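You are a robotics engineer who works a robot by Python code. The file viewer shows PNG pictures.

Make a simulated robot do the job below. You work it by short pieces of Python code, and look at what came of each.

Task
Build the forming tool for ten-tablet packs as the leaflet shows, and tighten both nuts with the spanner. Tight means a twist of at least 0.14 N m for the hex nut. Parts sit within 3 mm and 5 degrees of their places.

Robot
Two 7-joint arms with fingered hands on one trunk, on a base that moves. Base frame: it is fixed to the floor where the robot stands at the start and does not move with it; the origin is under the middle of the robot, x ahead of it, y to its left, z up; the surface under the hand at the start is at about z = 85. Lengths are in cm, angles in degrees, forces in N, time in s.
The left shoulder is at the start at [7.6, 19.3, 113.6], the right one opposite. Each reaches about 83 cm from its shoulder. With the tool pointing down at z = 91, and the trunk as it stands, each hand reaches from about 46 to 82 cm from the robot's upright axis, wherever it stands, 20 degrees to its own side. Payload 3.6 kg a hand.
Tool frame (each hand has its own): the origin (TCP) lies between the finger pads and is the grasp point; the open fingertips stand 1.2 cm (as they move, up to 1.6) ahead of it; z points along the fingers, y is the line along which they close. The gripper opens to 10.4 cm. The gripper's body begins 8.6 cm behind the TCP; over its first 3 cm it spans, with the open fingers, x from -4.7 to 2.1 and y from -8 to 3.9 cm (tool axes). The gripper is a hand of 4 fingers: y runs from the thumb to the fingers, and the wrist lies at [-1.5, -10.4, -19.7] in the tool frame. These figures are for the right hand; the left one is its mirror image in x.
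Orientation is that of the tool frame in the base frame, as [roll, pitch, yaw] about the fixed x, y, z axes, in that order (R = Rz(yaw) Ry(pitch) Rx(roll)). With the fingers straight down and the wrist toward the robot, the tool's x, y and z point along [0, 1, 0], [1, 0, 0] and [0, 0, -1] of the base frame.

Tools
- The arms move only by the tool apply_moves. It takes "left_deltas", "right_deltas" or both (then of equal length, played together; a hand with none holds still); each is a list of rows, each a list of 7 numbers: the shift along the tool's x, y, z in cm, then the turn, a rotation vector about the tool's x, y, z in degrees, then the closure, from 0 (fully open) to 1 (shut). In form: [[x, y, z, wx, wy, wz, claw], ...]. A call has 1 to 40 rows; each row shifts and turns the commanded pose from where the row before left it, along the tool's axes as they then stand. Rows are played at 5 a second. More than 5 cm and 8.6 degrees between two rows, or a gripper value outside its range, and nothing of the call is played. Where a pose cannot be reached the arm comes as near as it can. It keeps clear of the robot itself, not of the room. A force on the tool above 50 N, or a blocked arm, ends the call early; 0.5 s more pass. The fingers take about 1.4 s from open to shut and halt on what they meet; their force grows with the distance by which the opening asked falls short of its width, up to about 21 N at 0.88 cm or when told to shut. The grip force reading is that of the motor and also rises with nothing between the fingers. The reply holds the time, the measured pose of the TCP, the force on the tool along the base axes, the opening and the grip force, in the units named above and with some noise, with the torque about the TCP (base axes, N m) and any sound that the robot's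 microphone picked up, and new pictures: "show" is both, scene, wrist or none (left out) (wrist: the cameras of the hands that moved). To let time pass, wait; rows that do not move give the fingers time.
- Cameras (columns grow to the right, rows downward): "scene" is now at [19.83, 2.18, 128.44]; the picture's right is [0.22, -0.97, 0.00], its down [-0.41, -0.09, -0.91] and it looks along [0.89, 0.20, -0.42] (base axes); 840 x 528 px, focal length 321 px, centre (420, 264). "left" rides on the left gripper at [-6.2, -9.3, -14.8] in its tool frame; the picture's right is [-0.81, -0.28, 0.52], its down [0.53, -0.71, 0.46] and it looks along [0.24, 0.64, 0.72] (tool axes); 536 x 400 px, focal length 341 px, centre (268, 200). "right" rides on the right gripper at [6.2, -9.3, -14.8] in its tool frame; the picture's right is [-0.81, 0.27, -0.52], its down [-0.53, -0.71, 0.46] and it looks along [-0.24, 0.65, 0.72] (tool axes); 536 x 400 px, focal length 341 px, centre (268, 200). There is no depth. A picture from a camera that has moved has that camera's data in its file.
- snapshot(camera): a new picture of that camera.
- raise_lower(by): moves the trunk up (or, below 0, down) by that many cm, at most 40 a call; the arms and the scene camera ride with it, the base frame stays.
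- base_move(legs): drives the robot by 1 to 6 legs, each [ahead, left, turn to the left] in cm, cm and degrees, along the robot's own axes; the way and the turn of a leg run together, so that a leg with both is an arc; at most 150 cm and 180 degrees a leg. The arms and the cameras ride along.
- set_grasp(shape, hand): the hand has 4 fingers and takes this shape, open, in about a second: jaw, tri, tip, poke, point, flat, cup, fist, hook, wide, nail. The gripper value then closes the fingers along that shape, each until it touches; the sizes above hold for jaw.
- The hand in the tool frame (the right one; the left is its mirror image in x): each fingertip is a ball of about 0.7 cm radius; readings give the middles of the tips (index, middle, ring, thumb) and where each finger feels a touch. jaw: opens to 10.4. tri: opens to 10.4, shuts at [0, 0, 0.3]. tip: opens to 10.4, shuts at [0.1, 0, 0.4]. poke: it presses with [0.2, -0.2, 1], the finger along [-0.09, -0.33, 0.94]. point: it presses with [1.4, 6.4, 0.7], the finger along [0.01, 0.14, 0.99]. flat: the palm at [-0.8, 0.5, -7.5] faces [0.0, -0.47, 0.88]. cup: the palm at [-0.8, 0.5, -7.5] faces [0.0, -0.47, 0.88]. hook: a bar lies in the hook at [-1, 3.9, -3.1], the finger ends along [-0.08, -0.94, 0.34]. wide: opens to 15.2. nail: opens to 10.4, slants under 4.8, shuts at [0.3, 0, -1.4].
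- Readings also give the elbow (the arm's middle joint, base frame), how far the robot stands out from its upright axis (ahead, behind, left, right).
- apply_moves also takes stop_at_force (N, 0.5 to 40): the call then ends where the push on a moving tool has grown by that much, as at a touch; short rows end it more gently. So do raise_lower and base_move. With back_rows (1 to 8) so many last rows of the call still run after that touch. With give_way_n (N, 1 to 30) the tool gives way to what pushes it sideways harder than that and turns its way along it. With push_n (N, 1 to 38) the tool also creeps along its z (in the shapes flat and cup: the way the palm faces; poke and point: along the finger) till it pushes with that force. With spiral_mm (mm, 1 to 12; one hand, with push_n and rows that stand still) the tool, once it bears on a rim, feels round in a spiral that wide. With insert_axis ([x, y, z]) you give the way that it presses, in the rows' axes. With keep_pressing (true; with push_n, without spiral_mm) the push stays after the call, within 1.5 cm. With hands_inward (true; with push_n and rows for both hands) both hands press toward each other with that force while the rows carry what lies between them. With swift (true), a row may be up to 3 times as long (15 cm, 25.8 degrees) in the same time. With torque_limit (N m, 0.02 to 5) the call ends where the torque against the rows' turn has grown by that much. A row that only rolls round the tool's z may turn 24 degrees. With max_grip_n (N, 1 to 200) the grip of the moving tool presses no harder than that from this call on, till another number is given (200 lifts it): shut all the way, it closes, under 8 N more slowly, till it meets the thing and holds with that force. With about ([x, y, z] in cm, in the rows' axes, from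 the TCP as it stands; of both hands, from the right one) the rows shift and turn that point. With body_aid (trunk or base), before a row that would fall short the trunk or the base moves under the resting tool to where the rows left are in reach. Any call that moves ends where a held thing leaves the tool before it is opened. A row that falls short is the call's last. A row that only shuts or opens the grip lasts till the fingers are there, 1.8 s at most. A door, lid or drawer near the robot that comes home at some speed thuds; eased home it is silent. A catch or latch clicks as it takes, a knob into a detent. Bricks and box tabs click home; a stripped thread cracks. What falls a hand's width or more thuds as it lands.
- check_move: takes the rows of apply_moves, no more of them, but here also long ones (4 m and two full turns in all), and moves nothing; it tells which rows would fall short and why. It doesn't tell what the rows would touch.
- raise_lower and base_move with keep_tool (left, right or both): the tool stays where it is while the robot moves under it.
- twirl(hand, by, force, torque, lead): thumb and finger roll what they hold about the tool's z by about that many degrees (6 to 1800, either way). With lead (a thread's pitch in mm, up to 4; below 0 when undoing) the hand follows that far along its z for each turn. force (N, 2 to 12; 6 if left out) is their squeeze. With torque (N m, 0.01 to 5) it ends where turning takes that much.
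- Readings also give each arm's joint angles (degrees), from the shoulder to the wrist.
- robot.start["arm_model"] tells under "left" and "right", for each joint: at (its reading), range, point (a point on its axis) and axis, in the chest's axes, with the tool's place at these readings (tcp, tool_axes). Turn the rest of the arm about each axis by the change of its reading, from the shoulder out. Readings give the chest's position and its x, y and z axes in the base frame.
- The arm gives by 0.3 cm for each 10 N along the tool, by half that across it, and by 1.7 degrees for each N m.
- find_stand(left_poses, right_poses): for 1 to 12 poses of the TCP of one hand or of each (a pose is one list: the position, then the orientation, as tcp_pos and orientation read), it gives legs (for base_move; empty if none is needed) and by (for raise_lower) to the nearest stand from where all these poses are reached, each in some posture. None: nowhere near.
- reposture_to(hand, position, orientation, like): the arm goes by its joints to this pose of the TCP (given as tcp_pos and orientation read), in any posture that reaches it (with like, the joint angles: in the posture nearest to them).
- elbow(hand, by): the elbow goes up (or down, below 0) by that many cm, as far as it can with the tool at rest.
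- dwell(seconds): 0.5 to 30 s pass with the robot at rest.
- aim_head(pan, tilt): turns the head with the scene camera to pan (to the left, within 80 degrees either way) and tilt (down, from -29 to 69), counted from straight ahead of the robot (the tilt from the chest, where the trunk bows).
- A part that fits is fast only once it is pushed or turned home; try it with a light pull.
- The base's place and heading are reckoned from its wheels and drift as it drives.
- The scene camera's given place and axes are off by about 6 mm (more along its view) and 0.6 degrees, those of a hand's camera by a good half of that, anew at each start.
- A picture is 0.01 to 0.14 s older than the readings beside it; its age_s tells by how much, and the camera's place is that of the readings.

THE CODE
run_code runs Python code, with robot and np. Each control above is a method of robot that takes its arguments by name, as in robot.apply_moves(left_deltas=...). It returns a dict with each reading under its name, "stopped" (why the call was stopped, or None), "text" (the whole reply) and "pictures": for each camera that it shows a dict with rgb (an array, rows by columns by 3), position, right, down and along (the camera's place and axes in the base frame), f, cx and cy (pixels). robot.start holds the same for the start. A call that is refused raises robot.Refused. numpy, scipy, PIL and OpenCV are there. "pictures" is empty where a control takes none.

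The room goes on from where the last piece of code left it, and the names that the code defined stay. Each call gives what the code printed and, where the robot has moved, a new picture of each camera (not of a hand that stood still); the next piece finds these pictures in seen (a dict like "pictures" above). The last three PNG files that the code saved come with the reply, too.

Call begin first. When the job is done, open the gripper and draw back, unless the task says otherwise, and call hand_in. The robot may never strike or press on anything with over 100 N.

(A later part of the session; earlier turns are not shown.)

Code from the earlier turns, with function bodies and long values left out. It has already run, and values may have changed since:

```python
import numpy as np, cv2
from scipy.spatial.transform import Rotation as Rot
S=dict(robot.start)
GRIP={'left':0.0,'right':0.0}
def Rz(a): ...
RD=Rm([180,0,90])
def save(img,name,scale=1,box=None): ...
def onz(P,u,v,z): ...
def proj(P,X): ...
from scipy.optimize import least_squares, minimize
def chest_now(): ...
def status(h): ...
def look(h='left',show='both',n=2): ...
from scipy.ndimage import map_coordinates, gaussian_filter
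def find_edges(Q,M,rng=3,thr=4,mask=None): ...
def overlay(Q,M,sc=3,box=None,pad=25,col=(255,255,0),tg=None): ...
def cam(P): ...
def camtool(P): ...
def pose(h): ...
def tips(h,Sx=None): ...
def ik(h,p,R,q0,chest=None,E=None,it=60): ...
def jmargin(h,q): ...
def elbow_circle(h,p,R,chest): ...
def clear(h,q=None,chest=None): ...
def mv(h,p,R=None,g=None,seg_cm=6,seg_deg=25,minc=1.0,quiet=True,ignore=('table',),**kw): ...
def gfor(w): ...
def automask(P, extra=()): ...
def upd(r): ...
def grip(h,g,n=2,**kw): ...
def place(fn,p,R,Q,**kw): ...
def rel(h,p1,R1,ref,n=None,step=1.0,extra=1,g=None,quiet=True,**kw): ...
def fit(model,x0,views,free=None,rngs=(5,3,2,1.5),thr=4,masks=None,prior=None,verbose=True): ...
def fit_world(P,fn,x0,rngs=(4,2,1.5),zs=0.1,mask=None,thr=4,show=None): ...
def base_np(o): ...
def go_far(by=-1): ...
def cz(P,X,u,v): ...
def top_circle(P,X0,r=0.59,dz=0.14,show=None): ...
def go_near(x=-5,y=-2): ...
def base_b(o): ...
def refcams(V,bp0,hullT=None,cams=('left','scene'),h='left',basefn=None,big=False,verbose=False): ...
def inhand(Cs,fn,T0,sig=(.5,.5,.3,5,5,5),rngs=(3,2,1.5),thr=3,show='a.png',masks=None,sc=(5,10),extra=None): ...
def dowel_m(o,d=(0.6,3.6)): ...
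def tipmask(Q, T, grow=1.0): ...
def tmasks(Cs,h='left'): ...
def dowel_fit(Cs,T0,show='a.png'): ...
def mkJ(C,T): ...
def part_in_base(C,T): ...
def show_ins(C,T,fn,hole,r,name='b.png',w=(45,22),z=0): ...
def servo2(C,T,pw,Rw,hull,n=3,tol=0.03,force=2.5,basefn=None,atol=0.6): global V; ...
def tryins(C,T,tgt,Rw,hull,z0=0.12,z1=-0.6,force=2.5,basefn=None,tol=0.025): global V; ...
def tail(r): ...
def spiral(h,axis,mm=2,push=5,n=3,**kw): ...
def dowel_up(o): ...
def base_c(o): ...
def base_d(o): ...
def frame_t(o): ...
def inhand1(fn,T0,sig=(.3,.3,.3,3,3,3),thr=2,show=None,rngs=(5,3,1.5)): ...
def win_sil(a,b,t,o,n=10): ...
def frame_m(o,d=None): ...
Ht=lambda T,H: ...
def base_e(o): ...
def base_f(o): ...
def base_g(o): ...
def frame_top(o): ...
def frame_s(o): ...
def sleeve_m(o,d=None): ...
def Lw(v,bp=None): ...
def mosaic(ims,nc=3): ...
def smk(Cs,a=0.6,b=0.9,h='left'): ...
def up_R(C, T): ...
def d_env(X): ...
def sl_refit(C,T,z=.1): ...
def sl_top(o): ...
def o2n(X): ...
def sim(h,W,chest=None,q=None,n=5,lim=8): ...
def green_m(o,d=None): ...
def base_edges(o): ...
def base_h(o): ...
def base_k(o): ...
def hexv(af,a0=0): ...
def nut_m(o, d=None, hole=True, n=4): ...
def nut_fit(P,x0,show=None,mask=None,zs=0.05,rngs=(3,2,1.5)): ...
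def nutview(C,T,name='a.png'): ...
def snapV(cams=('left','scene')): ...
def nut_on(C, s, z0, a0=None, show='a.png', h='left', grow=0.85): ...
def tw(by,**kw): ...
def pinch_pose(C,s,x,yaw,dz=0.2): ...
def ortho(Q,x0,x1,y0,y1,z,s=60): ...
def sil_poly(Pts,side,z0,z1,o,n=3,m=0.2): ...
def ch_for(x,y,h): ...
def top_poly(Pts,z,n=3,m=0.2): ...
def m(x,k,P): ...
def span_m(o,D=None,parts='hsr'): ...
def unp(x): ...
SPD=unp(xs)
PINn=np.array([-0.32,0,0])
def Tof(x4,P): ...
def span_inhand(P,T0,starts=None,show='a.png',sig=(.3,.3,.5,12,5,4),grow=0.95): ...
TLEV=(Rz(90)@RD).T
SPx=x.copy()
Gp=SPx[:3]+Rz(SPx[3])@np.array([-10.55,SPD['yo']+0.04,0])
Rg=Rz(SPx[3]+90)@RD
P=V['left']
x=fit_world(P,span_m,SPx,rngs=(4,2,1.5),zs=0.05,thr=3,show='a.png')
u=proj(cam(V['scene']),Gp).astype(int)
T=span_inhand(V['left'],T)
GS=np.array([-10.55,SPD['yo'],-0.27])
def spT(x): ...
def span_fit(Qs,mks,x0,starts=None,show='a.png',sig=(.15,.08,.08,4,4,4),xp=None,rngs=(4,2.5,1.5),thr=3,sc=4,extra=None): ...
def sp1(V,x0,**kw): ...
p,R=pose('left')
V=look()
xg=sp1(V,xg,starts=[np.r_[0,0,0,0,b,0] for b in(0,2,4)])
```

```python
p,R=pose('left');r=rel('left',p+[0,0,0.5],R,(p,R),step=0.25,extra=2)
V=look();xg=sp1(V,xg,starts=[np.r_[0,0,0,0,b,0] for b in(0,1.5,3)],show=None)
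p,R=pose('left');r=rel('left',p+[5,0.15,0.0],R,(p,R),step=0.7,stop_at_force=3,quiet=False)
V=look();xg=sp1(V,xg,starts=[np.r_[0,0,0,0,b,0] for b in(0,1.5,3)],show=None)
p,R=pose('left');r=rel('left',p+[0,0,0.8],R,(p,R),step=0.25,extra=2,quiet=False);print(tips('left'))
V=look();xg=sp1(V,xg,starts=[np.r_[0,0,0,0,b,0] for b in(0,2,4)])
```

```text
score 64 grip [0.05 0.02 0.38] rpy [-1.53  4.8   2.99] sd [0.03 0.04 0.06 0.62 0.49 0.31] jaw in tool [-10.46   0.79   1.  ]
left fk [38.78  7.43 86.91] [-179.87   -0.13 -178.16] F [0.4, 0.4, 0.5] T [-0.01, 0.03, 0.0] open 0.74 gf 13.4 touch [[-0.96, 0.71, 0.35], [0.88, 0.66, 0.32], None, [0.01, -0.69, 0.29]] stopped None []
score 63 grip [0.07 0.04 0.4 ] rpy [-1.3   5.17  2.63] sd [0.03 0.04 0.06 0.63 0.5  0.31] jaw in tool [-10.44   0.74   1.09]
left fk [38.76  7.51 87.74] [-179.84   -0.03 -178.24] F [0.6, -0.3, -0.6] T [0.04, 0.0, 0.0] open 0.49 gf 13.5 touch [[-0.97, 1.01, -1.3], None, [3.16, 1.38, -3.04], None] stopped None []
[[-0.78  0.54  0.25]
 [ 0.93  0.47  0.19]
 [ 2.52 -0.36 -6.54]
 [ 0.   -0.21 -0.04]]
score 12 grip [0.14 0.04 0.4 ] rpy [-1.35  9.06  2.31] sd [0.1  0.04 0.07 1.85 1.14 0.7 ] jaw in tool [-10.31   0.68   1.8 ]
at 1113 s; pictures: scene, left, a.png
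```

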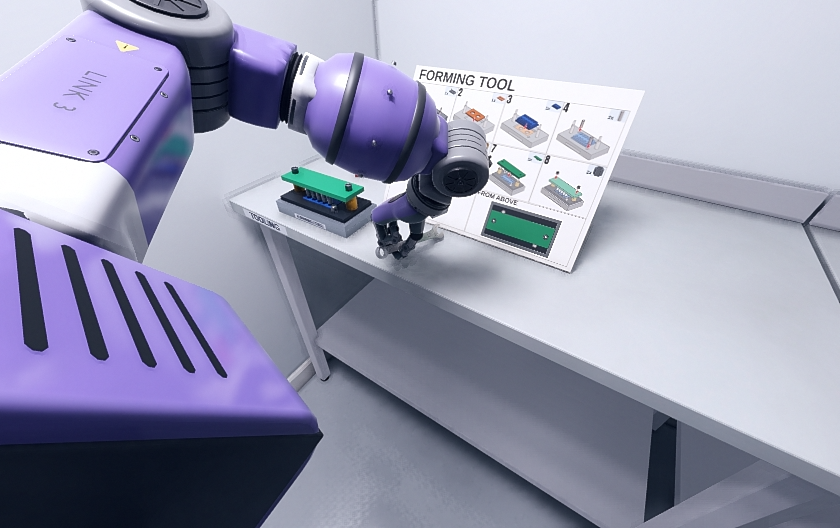

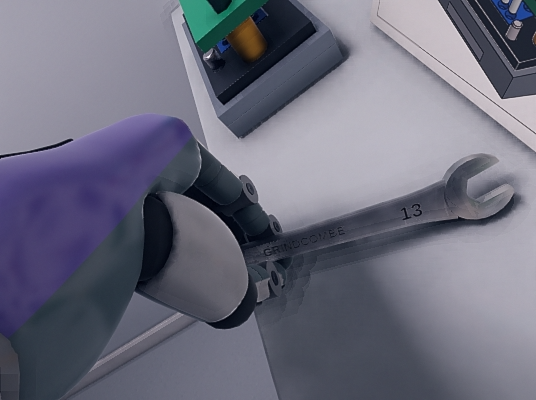

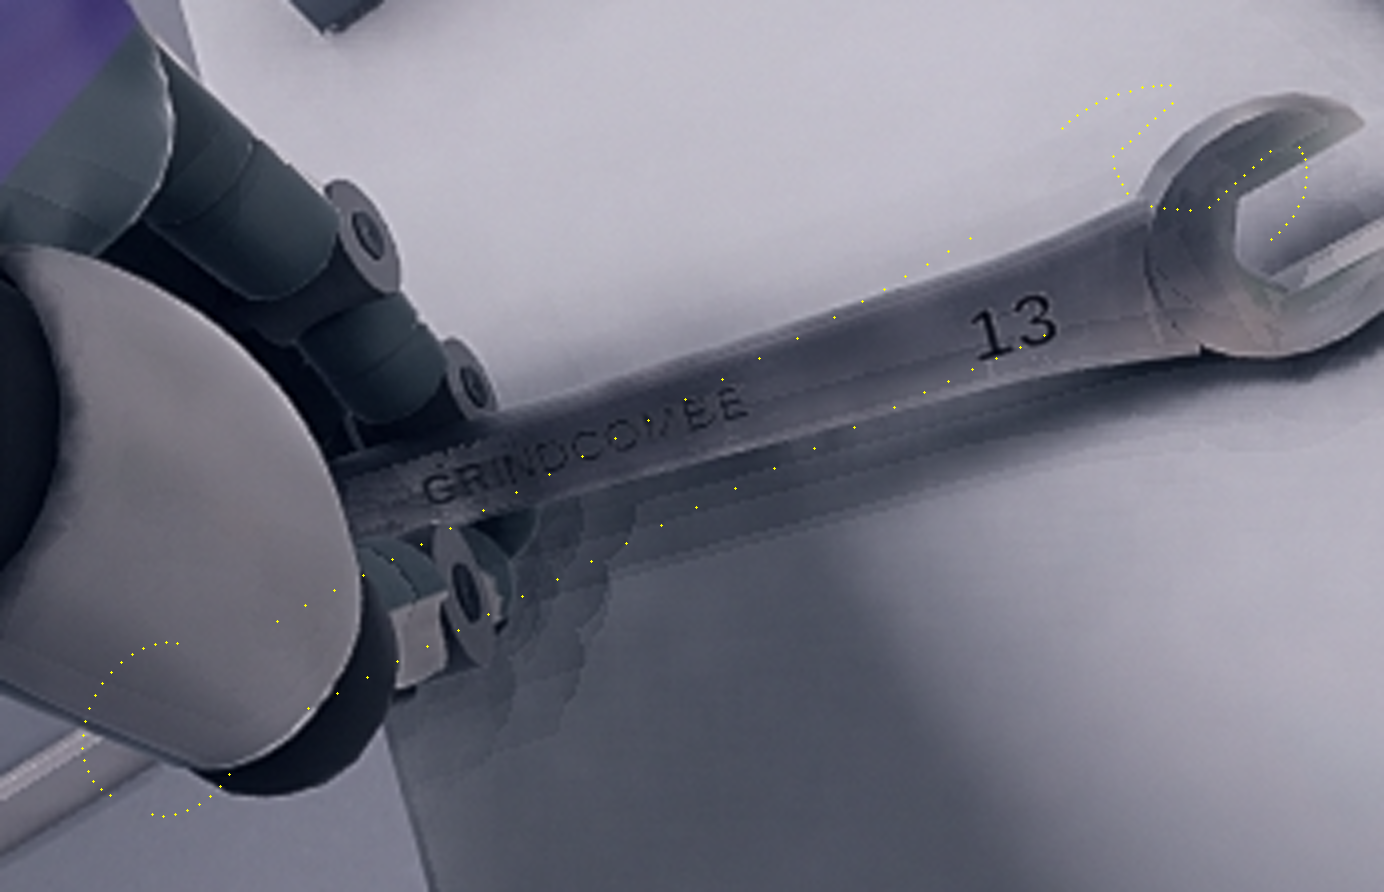

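```python
st=[np.r_[0,0,0,a,b,c] for a in(-15,0,15) for b in(-3,0,3) for c in(-6,-3,0,3)]
P=V['left'];Q=camtool(P)
# start from picked pixels
pix=np.array([(481,193),(501,162),(514,189),(412,211),(264,252)],float)
Rj=Rz(SPD['off']);pts=np.array([Rj@[0,0,0],Rj@[1.05,0.72,0],Rj@[1.05,-0.72,0],[-3.05,SPD['yo'],-0.1],[-10.3,SPD['yo'],-0.1]])
f=lambda x:np.r_[(proj(Q,pts@spT(x)[1].T+spT(x)[0])-pix).ravel(),(x[:3]-[0,0.5,-1.5])/0.5]
s=least_squares(f,[0,0.5,-1.5,45,18,0]);print(s.x,np.round(s.fun,1))
xq=sp1(V,s.x,starts=[np.zeros(6)],sig=(.5,.5,.5,15,5,5),sc=3)
p,R=pose('left');t,Rs=spT(xq);print('jaw world',p+R@t,'ring',p+R@(t+Rs@[-15,0,0]),'face normal',R@Rs[:,2])
u=proj(cam(V['scene']),p).astype(int);save(V['scene'],'b.png',9,(u[0]-45,u[1]-50,u[0]+60,u[1]+30))
```

```text
[ -0.32   0.66  -1.06  57.19  11.91 -11.1 ] [ 1.7 -3.4 -0.6  1.5 -0.5  0.9 -0.5  1.1 -0.3 -0.1 -0.6  0.3  0.9]
score 60 grip [-0.36  0.99 -0.34] rpy [ 54.14   9.57 -11.44] sd [0.03 0.07 0.13 1.   0.54 0.28] jaw in tool [-10.59  -1.18   1.09]
jaw world [49.37  6.71 86.59] ring [34.79  9.18 89.09] face normal [-0.04 -0.81  0.58]
at 1113 s; pictures: a.png, b.png
```

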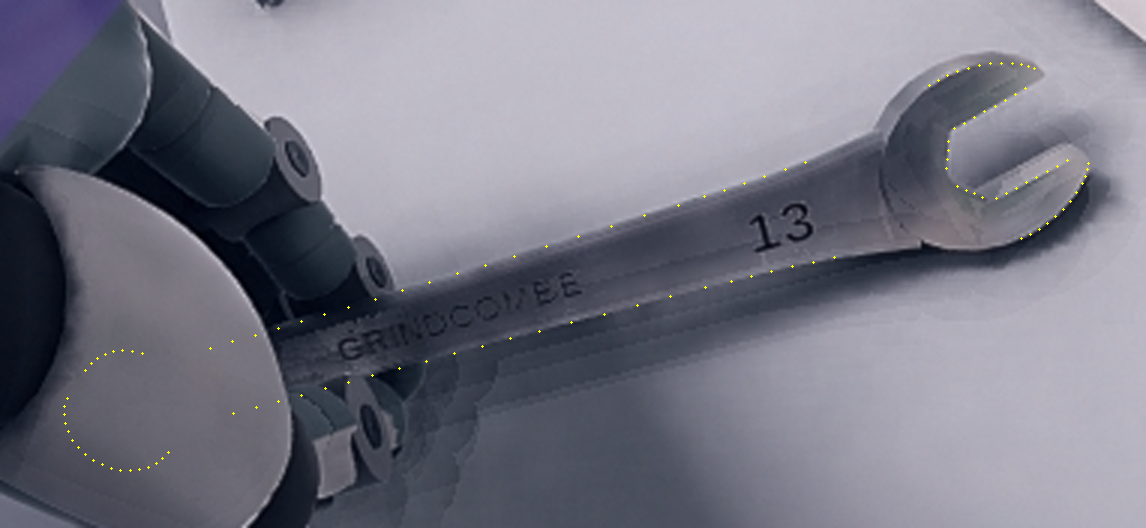

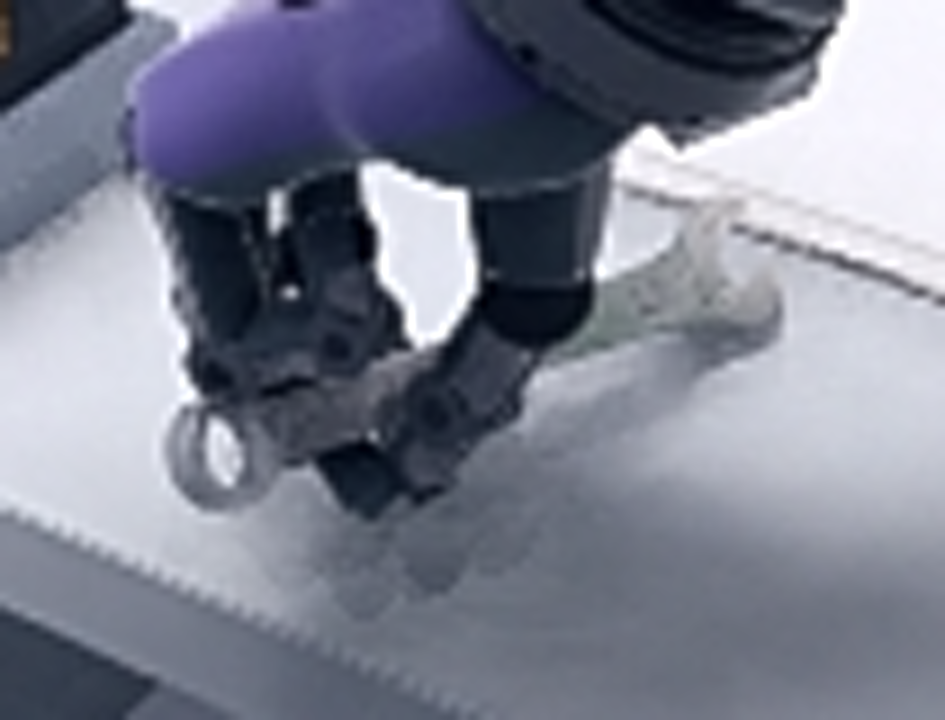

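```python
p,R=pose('left');r=rel('left',p+[0,0,-1.5],R,(p,R),step=0.15,stop_at_force=3,quiet=False)
V=look();save(V['left'],'b.png')
r=grip('left',gfor(4.5),n=4);print(tail(r))
p,R=pose('left');r=rel('left',p+[0,0,3],R,(p,R),step=0.5,stop_at_force=3,quiet=False)
V=look()
```

```text
left fk [38.75  7.5  86.19] [-179.86    0.01 -178.19] F [0.3, -0.4, -0.7] T [-0.02, -0.02, -0.01] open 0.47 gf 13.1 touch [[-0.83, 0.96, -1.48], None, None, None] stopped None []
left fk [38.77  7.48 86.25] [-179.88    0.03 -178.18] F [-0.1, -0.4, 0.1] T [-0.02, 0.0, -0.02] open 4.54 gf 0.0 touch None stopped None []
[]
left fk [38.68  7.38 89.15] [-179.86   -0.04 -178.22] F [0.2, -0.5, -0.7] T [0.02, 0.0, -0.01] open 4.54 gf 0.1 touch None stopped None []
at 1120 s; pictures: scene, left, b.png
```

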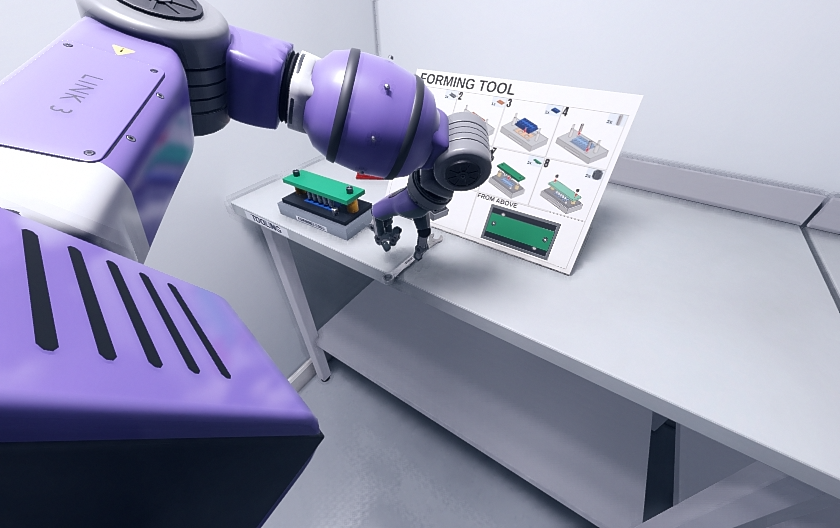

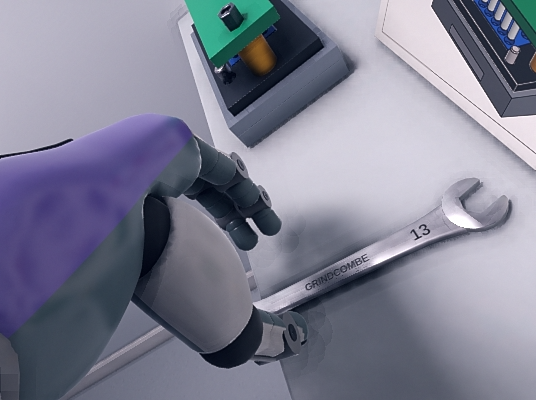

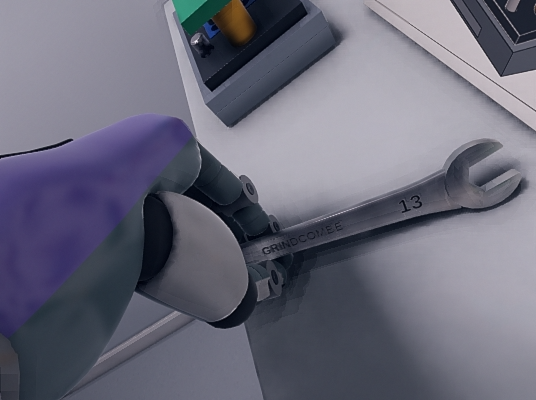

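```python
P=V['left'];Q=cam(P);O=onz(Q,481,206,85.58);b=np.r_[O,np.degrees(np.arctan2(*(onz(Q,421,232,85.5)-onz(Q,307,286,85.5))[1::-1]))];print(b)
x=fit_world(P,span_m,b,rngs=(6,4,2,1.5),zs=0.05,thr=3,show='a.png');SPx=x.copy()
mv('left',[42,6,93],Rz(60)@RD)
r=upd(robot.set_grasp(shape='nail',hand='left'));GRIP['left']=0.0
grip('left',gfor(2.5),n=3)
Gp=SPx[:3]+Rz(SPx[3])@np.array([-6.3,SPD['yo'],0]);Rg=Rz(SPx[3]-90)@RD
sim('left',[([42,6,93],Rz(0)@RD),(np.r_[Gp[:2],90],Rg),(np.r_[Gp[:2],84.4],Rg),([43,12,86],Rz(-15)@RD),([43,12,96],Rz(-15)@RD),([42.6,31,96],Rz(-15)@RD),([42.6,31,92.4],Rz(-15)@RD)])
```

```text
[49.36  6.84 85.58 -2.35]
n [58] med [0.33]
fit [49.19  6.87 85.58 -1.19]
left fk [42.02  5.97 93.  ] [179.79  -0.09 150.  ] F [-0.6, 0.6, 0.1] T [-0.01, -0.01, 0.02] open 2.5 gf 0.0 touch None stopped None []
[42.  6. 93.] [-11.  98.  41. 112.  69. -57.  46.] err 0.0 jm 32 {}
[42.9  6.8 90. ] [-37. 118.  50.  63. 147. -77. -95.] err 0.0 jm 17 {'table': (5.6, 'tip')}
[42.9  6.8 84.4] [ -45.  119.   50.   61.  150.  -72. -101.] err 0.0 jm 14 {'leaf': (7.5, 'hand3'), 'table': (0.0, 'tip')}
[43. 12. 86.] [ -6.  98.  22.  97.  89. -36.   8.] err 0.0 jm 47 {'leaf': (6.7, 'hand3'), 'table': (0.3, 'tip')}
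[43. 12. 96.] [  6.  96.  28.  98.  92. -55.   6.] err 0.0 jm 46 {'leaf': (7.8, 'hand3'), 'table': (3.6, 'tip')}
[42.6 31.  96. ] [ -2. 100.  28.  55. 124. -60. -42.] err 0.0 jm 40 {}
[42.6 31.  92.4] [ -8.  99.  28.  56. 127. -55. -44.] err 0.0 jm 37 {}
at 1125 s; pictures: scene, left, a.png
```

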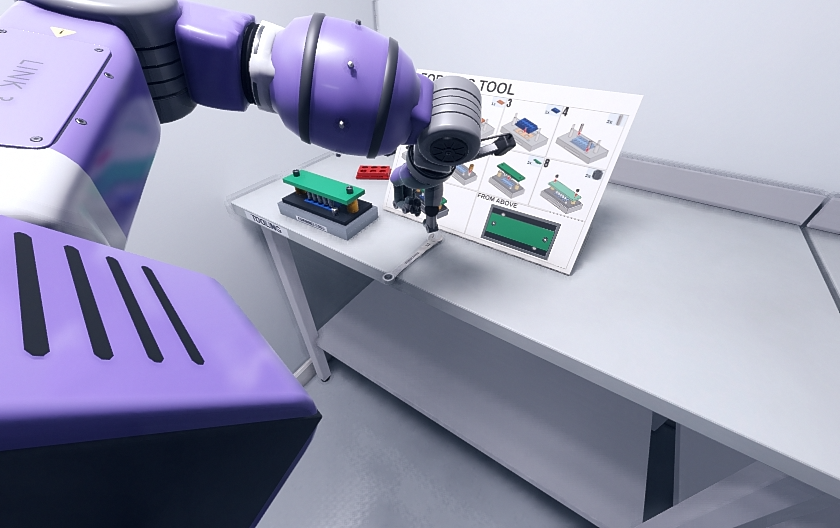

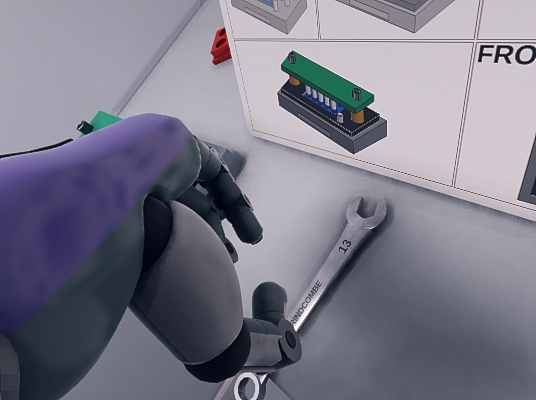

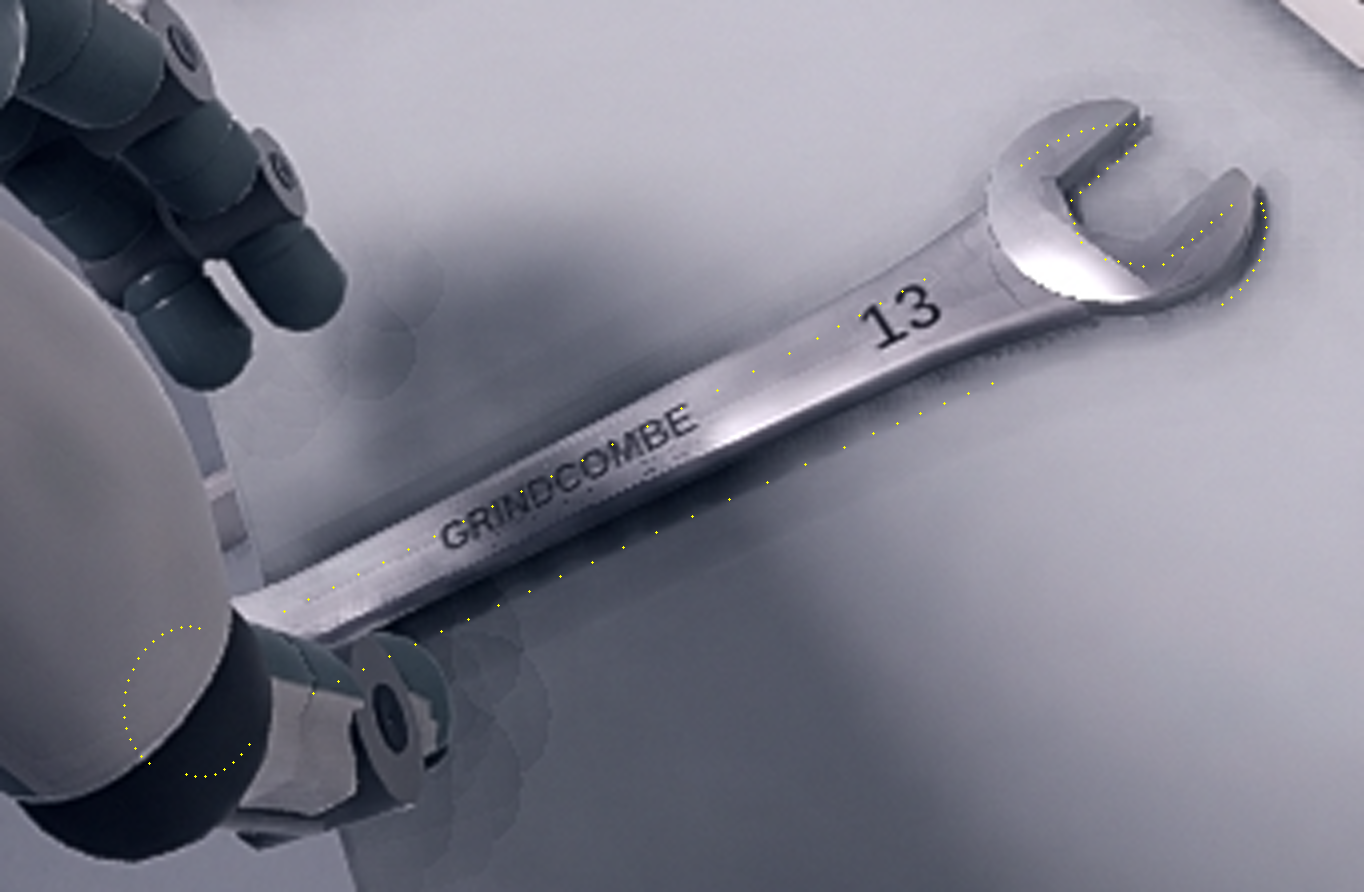

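```python
def span_world(Qs,mks,x0,dxy=(0,),dyaw=(0,),show='a.png',zs=0.03,sc=3,rngs=(3,2,1.5)):
    m=lambda x,k,P:(Qs[k],place(span_m,x[:3],Rz(x[3]),Qs[k]));best=None;Ps=[dict(Q) for Q in Qs]
    for Q in Qs:
        if '_g' not in Q: Q['_g']=gaussian_filter(Q['rgb'].astype(float),(0.6,0.6,0))
    for P_,Q in zip(Ps,Qs):P_['_g']=Q['_g']
    for a in dxy:
      for b in dxy:
        for c in dyaw:
            x=fit(m,np.array(x0,float)+[a,b,0,c],Ps,masks=mks,rngs=rngs,thr=3,prior=lambda x:np.array([0.4*(x[2]-x0[2])/zs]),verbose=False);s=0
            for k,Q in enumerate(Qs):
                _,M=m(x,k,None);tg,n,ok=find_edges(Q,M,1.5,3,mks[k]);e=((proj(Q,M[:,:3])-tg)*n).sum(1)[ok];s+=np.exp(-(e/0.5)**2).sum()
            if best is None or s>best[0]:best=(s,x)
    x=best[1];print('spanner',x,'score %.0f'%best[0])
    if show:save(mosaic([overlay(*m(x,k,None),sc if Qs[k]['cam']!='scene' else 8,pad=20 if Qs[k]['cam']!='scene' else 8) for k in range(len(Qs))],2),show)
    return x
def spw(Ps,x0,**kw): return span_world([cam(P) for P in Ps],[automask(P) for P in Ps],x0,**kw)
Va=look()
x=spw([Va['left']],SPx,dxy=(-0.4,0,0.4),dyaw=(-1,1),show='b.png');SPx=x.copy()
Gp=SPx[:3]+Rz(SPx[3])@np.array([-6.3,SPD['yo'],0]);Rg=Rz(SPx[3]-90)@RD
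mv('left',[42,6,93],Rz(0)@RD);mv('left',np.r_[Gp[:2],87.0]-Rg@PINn,Rg);status('left')
V=look();x=spw([V['left']],SPx,dxy=(-0.2,0,0.2),dyaw=(0,))
```

```text
spanner [49.32  7.28 85.57 -1.19] score 58
  q [-41.9, 118.6, 52.1, 60.3, 147.7, -75.5, -98.2] elbow [17.34, 16.56, 113.82] {'leaf': (8.4, 'hand3'), 'lwall': (36.8, 'fore'), 'bwall': (47.0, 'wrist'), 'table': (2.5, 'tip')}
spanner [49.25  7.4  85.55 -1.9 ] score 39
at 1134 s; pictures: scene, left, b.png, a.png
```

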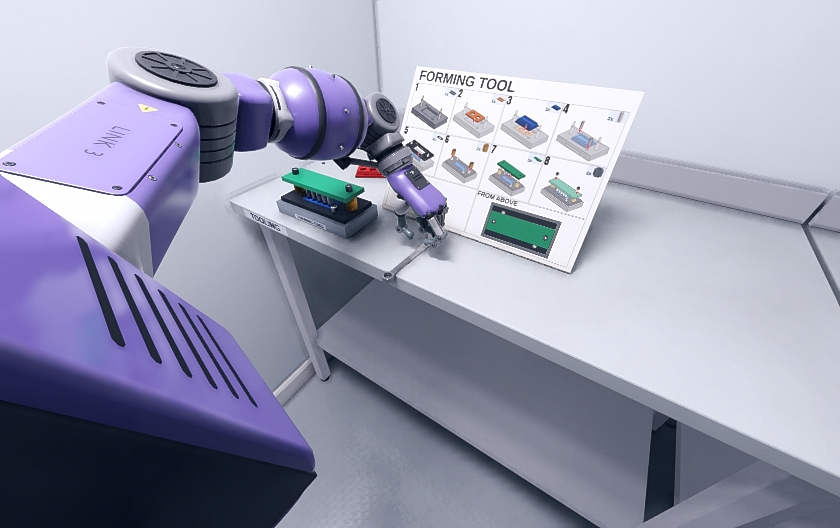

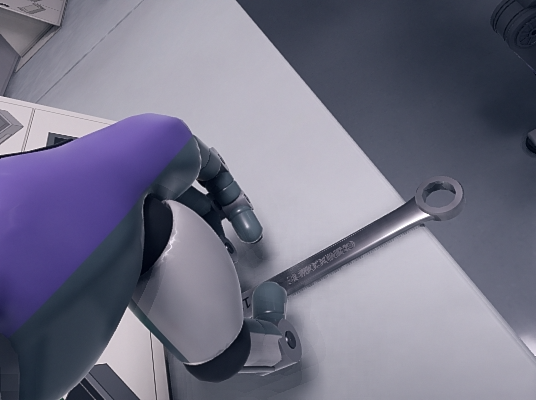

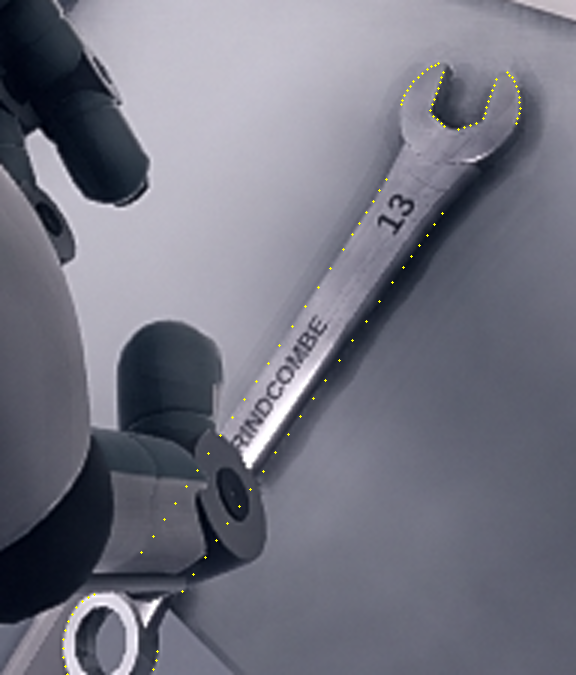

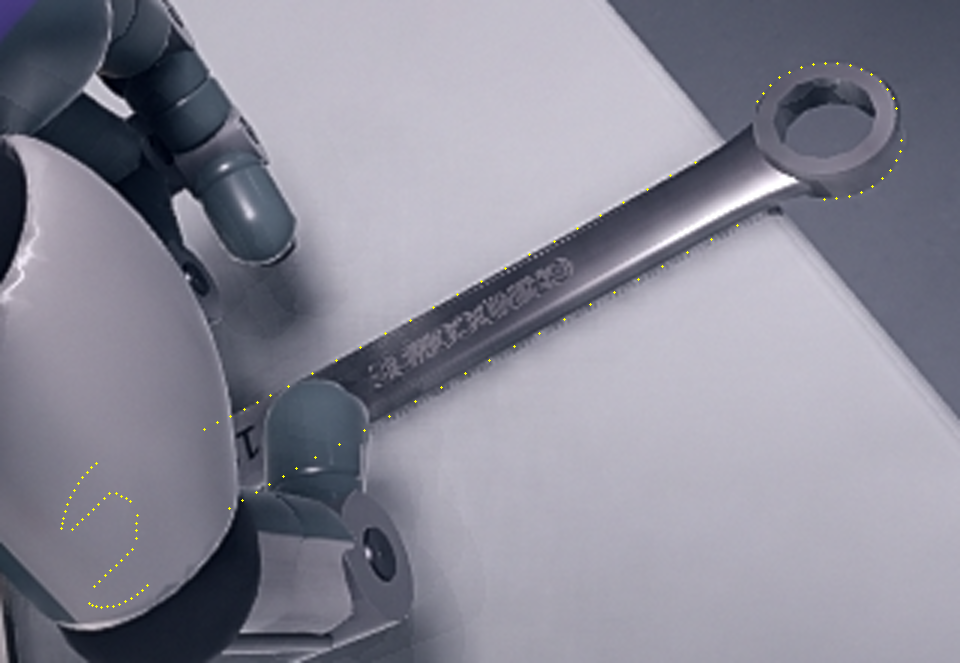

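```python
def nail_pick(SPx,s,side,ztab,gn=5,push=3):
    Gp=SPx[:3]+Rz(SPx[3])@np.array([s,SPD['yo'],0]);Rg=Rz(SPx[3]+side*90)@RD
    p,R=pose('left');r=rel('left',np.r_[Gp[:2],ztab+0.1]-Rg@PINn,Rg,(p,R),step=0.6,stop_at_force=3)
    if r['stopped']: return r
    p,R=pose('left');r=rel('left',np.r_[Gp[:2],ztab-1.0]-Rg@PINn,Rg,(p,R),step=0.1,stop_at_force=2.5,quiet=False)
    if push:
        r=upd(robot.apply_moves(left_deltas=[[0,0,0,0,0,0,float(GRIP['left'])]]*3,push_n=push))
        return grip('left',1.0,n=3,max_grip_n=gn,push_n=push)
    return grip('left',1.0,n=3,max_grip_n=gn)
def spT(x):
    R=TL[0]@Rot.from_euler('xyz',x[3:6],degrees=True).as_matrix();return x[:3]-R@GS,R
TL=[(Rz(-90)@RD).T];GS=np.array([-6.3,SPD['yo'],-0.27])
SPx=x.copy();nail_pick(SPx,-6.3,-1,85.0)
V=look();xg=sp1(V,np.array([-0.32,-0.1,-0.95,0,0,0]),starts=[np.r_[0,0,0,0,0,c] for c in(-2,0,2)],sig=(.15,.15,.15,4,2,4),show=None)
for dz in(0.8,0.8,0.8):
    p,R=pose('left');r=rel('left',p+[0,0,dz],R,(p,R),step=0.9,quiet=False,extra=3)
    V=look();xg=sp1(V,xg,starts=[np.r_[0,0,0,a,b,c] for a in(-15,0) for b in(-3,0,3) for c in(0,)],sig=(.1,.15,.15,15,5,4),xp=np.r_[-0.35,-0.2,-0.95,xg[3:]],sc=3)
```

```text
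left fk [43.28  7.33 84.31] [179.97  -0.04  -1.8 ] F [0.6, -0.9, 0.0] T [0.0, 0.02, 0.01] open 2.55 gf 0.0 touch [[-0.65, 1.57, -0.76], None, None, None] stopped stopped in row 12 (left hand): the force on the tool changed by as much as was asked; the commanded pose now lies on the row's line, as far along as the tool got []
left fk [43.35  7.36 84.37] [179.94  -0.13  -1.75] F [-0.2, -0.1, 2.2] T [-0.02, 0.01, 0.04] open 0.95 gf 4.7 touch [[-0.4, 0.89, -0.78], None, None, [-0.12, -0.86, -0.94]] stopped None []
score 30 grip [-0.49 -0.01 -0.83] rpy [20.47 -2.33  2.33] sd [0.05 0.08 0.12 0.76 0.87 0.56] jaw in tool [ 5.79 -0.37 -1.41]
left fk [43.28  7.34 84.92] [179.98   0.01  -1.88] F [-1.0, 0.5, -0.1] T [-0.03, -0.05, 0.02] open 0.83 gf 5.0 touch [[0.0, 0.45, -0.79], None, None, [-0.19, -0.89, -0.89]] stopped None []
score 32 grip [-0.39 -0.15 -0.96] rpy [23.3  -4.48  1.64] sd [0.06 0.08 0.12 0.72 1.13 0.75] jaw in tool [ 5.86 -0.41 -1.78]
left fk [43.24  7.48 85.76] [180.    -0.02  -1.77] F [0.3, -0.4, -0.2] T [0.04, -0.03, 0.01] open 0.83 gf 5.0 touch [[0.12, 0.5, -0.78], None, None, [-0.11, -0.86, -1.01]] stopped None []
score 19 grip [-0.41 -0.24 -0.93] rpy [ 27.06 -10.48   3.17] sd [0.06 0.08 0.13 0.85 0.95 0.6 ] jaw in tool [ 5.71 -0.64 -2.41]
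left fk [43.24  7.44 86.54] [179.97  -0.09  -1.85] F [-1.6, 0.0, -1.5] T [0.0, -0.02, 0.01] open 0.82 gf 4.7 touch [[0.13, 0.47, -0.76], None, None, [-0.09, -0.94, -0.8]] stopped None []
score 34 grip [-0.36 -0.16 -0.96] rpy [ 33.5  -13.02   1.01] sd [0.07 0.07 0.13 0.69 1.05 0.66] jaw in tool [ 5.7  -0.29 -2.71]
at 1145 s; pictures: scene, left, a.png
```

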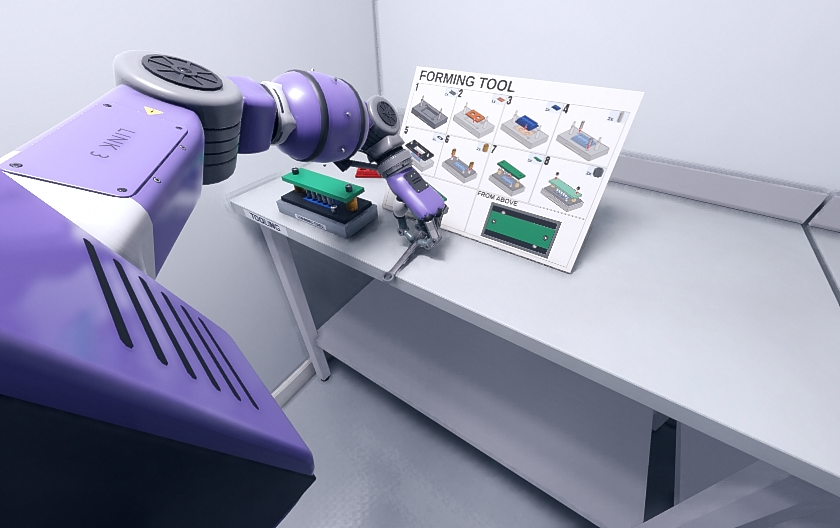

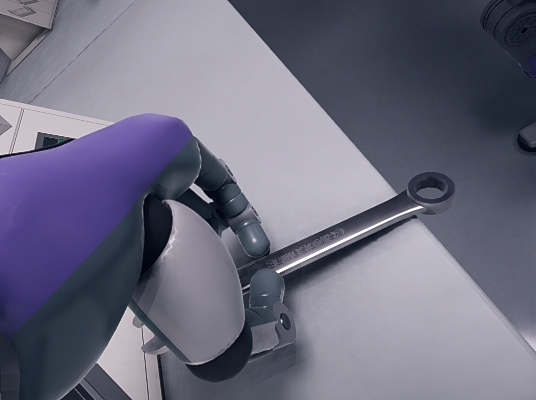

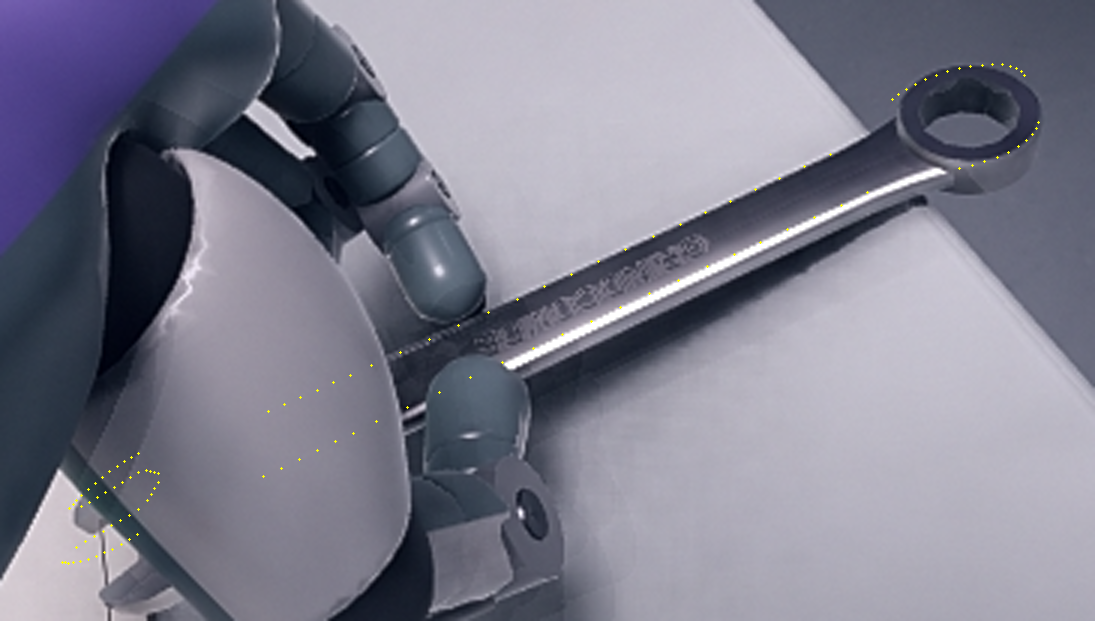

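```python
p,R=pose('left');r=rel('left',p+[0,0,-2.3],R,(p,R),step=0.2,stop_at_force=2.5,quiet=False)
grip('left',gfor(2.5),n=3)
p,R=pose('left');r=rel('left',p+[0,0,2.6],R,(p,R),step=0.8,stop_at_force=4)
V=look();x=spw([V['left']],SPx,dxy=(-0.3,0,0.3),dyaw=(-1,1));SPx=x.copy()
def RH(th):
    c,s=np.cos(np.radians(th)),np.sin(np.radians(th));return np.array([[c,s,0],[0,0,-1],[-s,c,0]]).T
c,Rc=chest_now();bx,by,hd=S['robot x, y, heading']
def allpost(p,R,ch,n=30,h='left'):
    rg=np.array(robot.start['arm_model'][h]['range']);rs=np.random.RandomState(0);out=[]
    for s_ in(-15,0,15,30,45,60):
        Cc=elbow_circle(h,np.array(p,float),R,ch)
        if Cc is None:break
        seen_=[]
        for q0 in([0,90,50,100,60,-80,60],[0,90,50,100,-60,60,-60],[0,90,50,100,130,80,0],[0,90,50,100,0,-90,0],[0,90,50,100,-120,60,120]):
            q,e=ik(h,np.array(p,float),R,np.array(q0,float),ch,Cc(s_),it=40)
            if e<0.1 and jmargin(h,q).min()>5 and not any(np.abs(q-k).max()<10 for k in seen_):
                seen_.append(q);out.append((s_,q,round(jmargin(h,q).min()),min((v[0],k,v[1]) for k,v in clear(h,q,ch).items() if k!='table')))
    return out
def gp(s,th,L=10.5): return Lw([0,s*7.6,5.5])+Rz(th)@np.array([L,0,0])
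for st in((bx,by,hd),(-15,-14,hd)):
    ch=ch_for(*st);print(st)
    for nme,p,th in [('edge180',[33,-4,85.6],182),('edge205',[33.7,-4,85.6],205)]+[('n-1 %d'%t,gp(-1,t),t) for t in(264,234,204,185)]+[('n1 %d'%t,gp(1,t),t) for t in(204,)]:
        print(nme);
        for o in allpost(p,RH(th),ch)[:4]:print('    ',o[0],np.round(o[1]),o[2:])
```

```text
left fk [43.3   7.4  84.51] [-179.99    0.     -1.87] F [-0.9, -0.6, 0.7] T [0.01, 0.0, -0.02] open 0.73 gf 4.8 touch [[0.05, 0.59, -0.83], None, None, [0.05, -0.88, -0.79]] stopped stopped in row 13 (left hand): the force on the tool changed by as much as was asked; the commanded pose now lies on the row's line, as far along as the tool got []
left fk [43.3   7.42 84.42] [-179.96    0.03   -1.81] F [-0.1, -0.5, 1.3] T [0.03, 0.02, 0.01] open 2.5 gf 0.0 touch None stopped None []
spanner [49.16  7.93 85.53  0.15] score 39
(-15.11, -23.95, -9.7)
edge180
     -15 [ 27.  66.   0.  98. -63.  75. -80.] (40, (14.4, 'leaf', 'hand4'))
     0 [ 31.  76. -14.  98. -51.  65. -86.] (46, (14.4, 'leaf', 'hand4'))
     30 [ -23.  101.   20.   98.  -20.   51. -109.] (43, (14.4, 'leaf', 'hand4'))
     45 [ -15.  111.    2.   98.   -1.   49. -124.] (36, (14.4, 'leaf', 'hand4'))
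edge205
     -15 [  4.  61.  20. 115. 104. -55. 123.] (29, (19.3, 'leaf', 'tip'))
     -15 [  4.  61.  20. 115. -76.  55. -57.] (29, (19.3, 'leaf', 'tip'))
     0 [ -7.  73.  21. 115. 116. -42. 117.] (29, (19.3, 'leaf', 'tip'))
     0 [ -7.  73.  21. 115. -64.  42. -63.] (29, (19.3, 'leaf', 'tip'))
n-1 264
     -15 [  -7.   65.   41.  120.   55.  -48. -157.] (15, (12.4, 'leaf', 'tip'))
     -15 [  -7.   65.   41.  120. -125.   48.   23.] (24, (12.4, 'leaf', 'tip'))
     0 [ -35.   74.   58.  120.   53.  -37. -146.] (24, (12.4, 'leaf', 'tip'))
     0 [ -35.   74.   58.  120. -127.   37.   34.] (24, (12.4, 'leaf', 'tip'))
n-1 234
     -15 [-18.  62.  56. 103. 109. -55. 133.] (39, (16.6, 'leaf', 'tip'))
     -15 [-18.  62.  56. 103. -71.  55. -47.] (41, (16.6, 'leaf', 'tip'))
     0 [-42.  67.  68. 103. 122. -44. 127.] (24, (16.6, 'leaf', 'tip'))
     0 [-42.  67.  68. 103. -58.  44. -53.] (24, (16.6, 'leaf', 'tip'))
n-1 204
     -15 [  2.  73.  40.  67. 126. -91.  92.] (24, (17.3, 'lwall', 'wrist'))
     -15 [  2.  73.  40.  67. -54.  91. -88.] (24, (17.3, 'lwall', 'wrist'))
     0 [-22.  79.  50.  67. 139. -84.  87.] (25, (17.3, 'lwall', 'wrist'))
     0 [-22.  79.  50.  67. -41.  84. -94.] (31, (17.3, 'lwall', 'wrist'))
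n-1 185
n1 204
(-15, -14, -9.7)
edge180
     -15 [ 42.  65. -20. 109. -70.  61. -66.] (35, (14.4, 'leaf', 'hand4'))
     0 [ 60.  75. -47. 109. -58.  50. -72.] (35, (14.4, 'leaf', 'hand4'))
     15 [ 109.   78. -104.  109.  -41.   40.  -84.] (35, (14.4, 'leaf', 'hand4'))
     30 [ -35.  109.   32.  109.  -19.   34. -102.] (31, (14.4, 'leaf', 'hand4'))
edge205
     -15 [ 22.  64.  -6. 125. -94.  44. -33.] (19, (19.3, 'leaf', 'tip'))
     0 [ 31.  76. -22. 125. -89.  30. -33.] (19, (19.3, 'leaf', 'tip'))
     30 [-24. 105.  19. 125. 150.  -5. 100.] (14, (19.3, 'leaf', 'tip'))
     30 [-24. 105.  19. 125. -30.   5. -80.] (19, (19.3, 'leaf', 'tip'))
n-1 264
     -15 [  14.   69.   14.  132.   37.  -58. -134.] (12, (12.4, 'leaf', 'tip'))
     -15 [  14.   69.   14.  132. -143.   58.   46.] (12, (12.4, 'leaf', 'tip'))
     0 [  -4.   82.   24.  132.   33.  -50. -120.] (12, (12.4, 'leaf', 'tip'))
     0 [  -4.   82.   25.  132. -147.   50.   60.] (12, (12.4, 'leaf', 'tip'))
n-1 234
     -15 [-15.  61.  49. 122.  92. -48. 156.] (16, (16.6, 'leaf', 'tip'))
     -15 [-15.  61.  49. 122. -88.  48. -24.] (22, (16.6, 'leaf', 'tip'))
     0 [-40.  69.  64. 122. 100. -35. 154.] (18, (16.6, 'leaf', 'tip'))
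     0 [-40.  69.  64. 122. -80.  35. -26.] (22, (16.6, 'leaf', 'tip'))
n-1 204
     -15 [ -8.  68.  47.  94. 123. -77. 107.] (38, (17.3, 'lwall', 'fore'))
     -15 [ -8.  68.  47.  94. -57.  77. -73.] (38, (17.3, 'lwall', 'fore'))
     0 [-34.  74.  61.  94. 135. -68. 100.] (29, (17.0, 'lwall', 'fore'))
     0 [-34.  74.  61.  94. -45.  68. -80.] (32, (17.0, 'lwall', 'fore'))
n-1 185
     -15 [ 25.  75.  16.  69. 126. -99.  86.] (16, (12.0, 'lwall', 'wrist'))
     -15 [ 24.  75.  16.  69. -54.  99. -94.] (16, (12.0, 'lwall', 'wrist'))
     -15 [-35.  88.  54.  69. 146. -89.  75.] (18, (12.0, 'lwall', 'wrist'))
     0 [ 12.  83.  16.  69. 138. -93.  80.] (22, (12.0, 'lwall', 'wrist'))
n1 204
     -15 [  18.   77.   25.   48.  126. -100.   82.] (15, (2.1, 'lwall', 'wrist'))
     -15 [ 18.  77.  26.  48. -54. 100. -98.] (15, (2.1, 'lwall', 'wrist'))
     0 [  4.  83.  26.  48. 139. -95.  78.] (20, (2.1, 'lwall', 'wrist'))
     0 [   3.   83.   26.   48.  -41.   95. -102.] (20, (2.1, 'lwall', 'wrist'))
at 1152 s; pictures: scene, left, a.png
```

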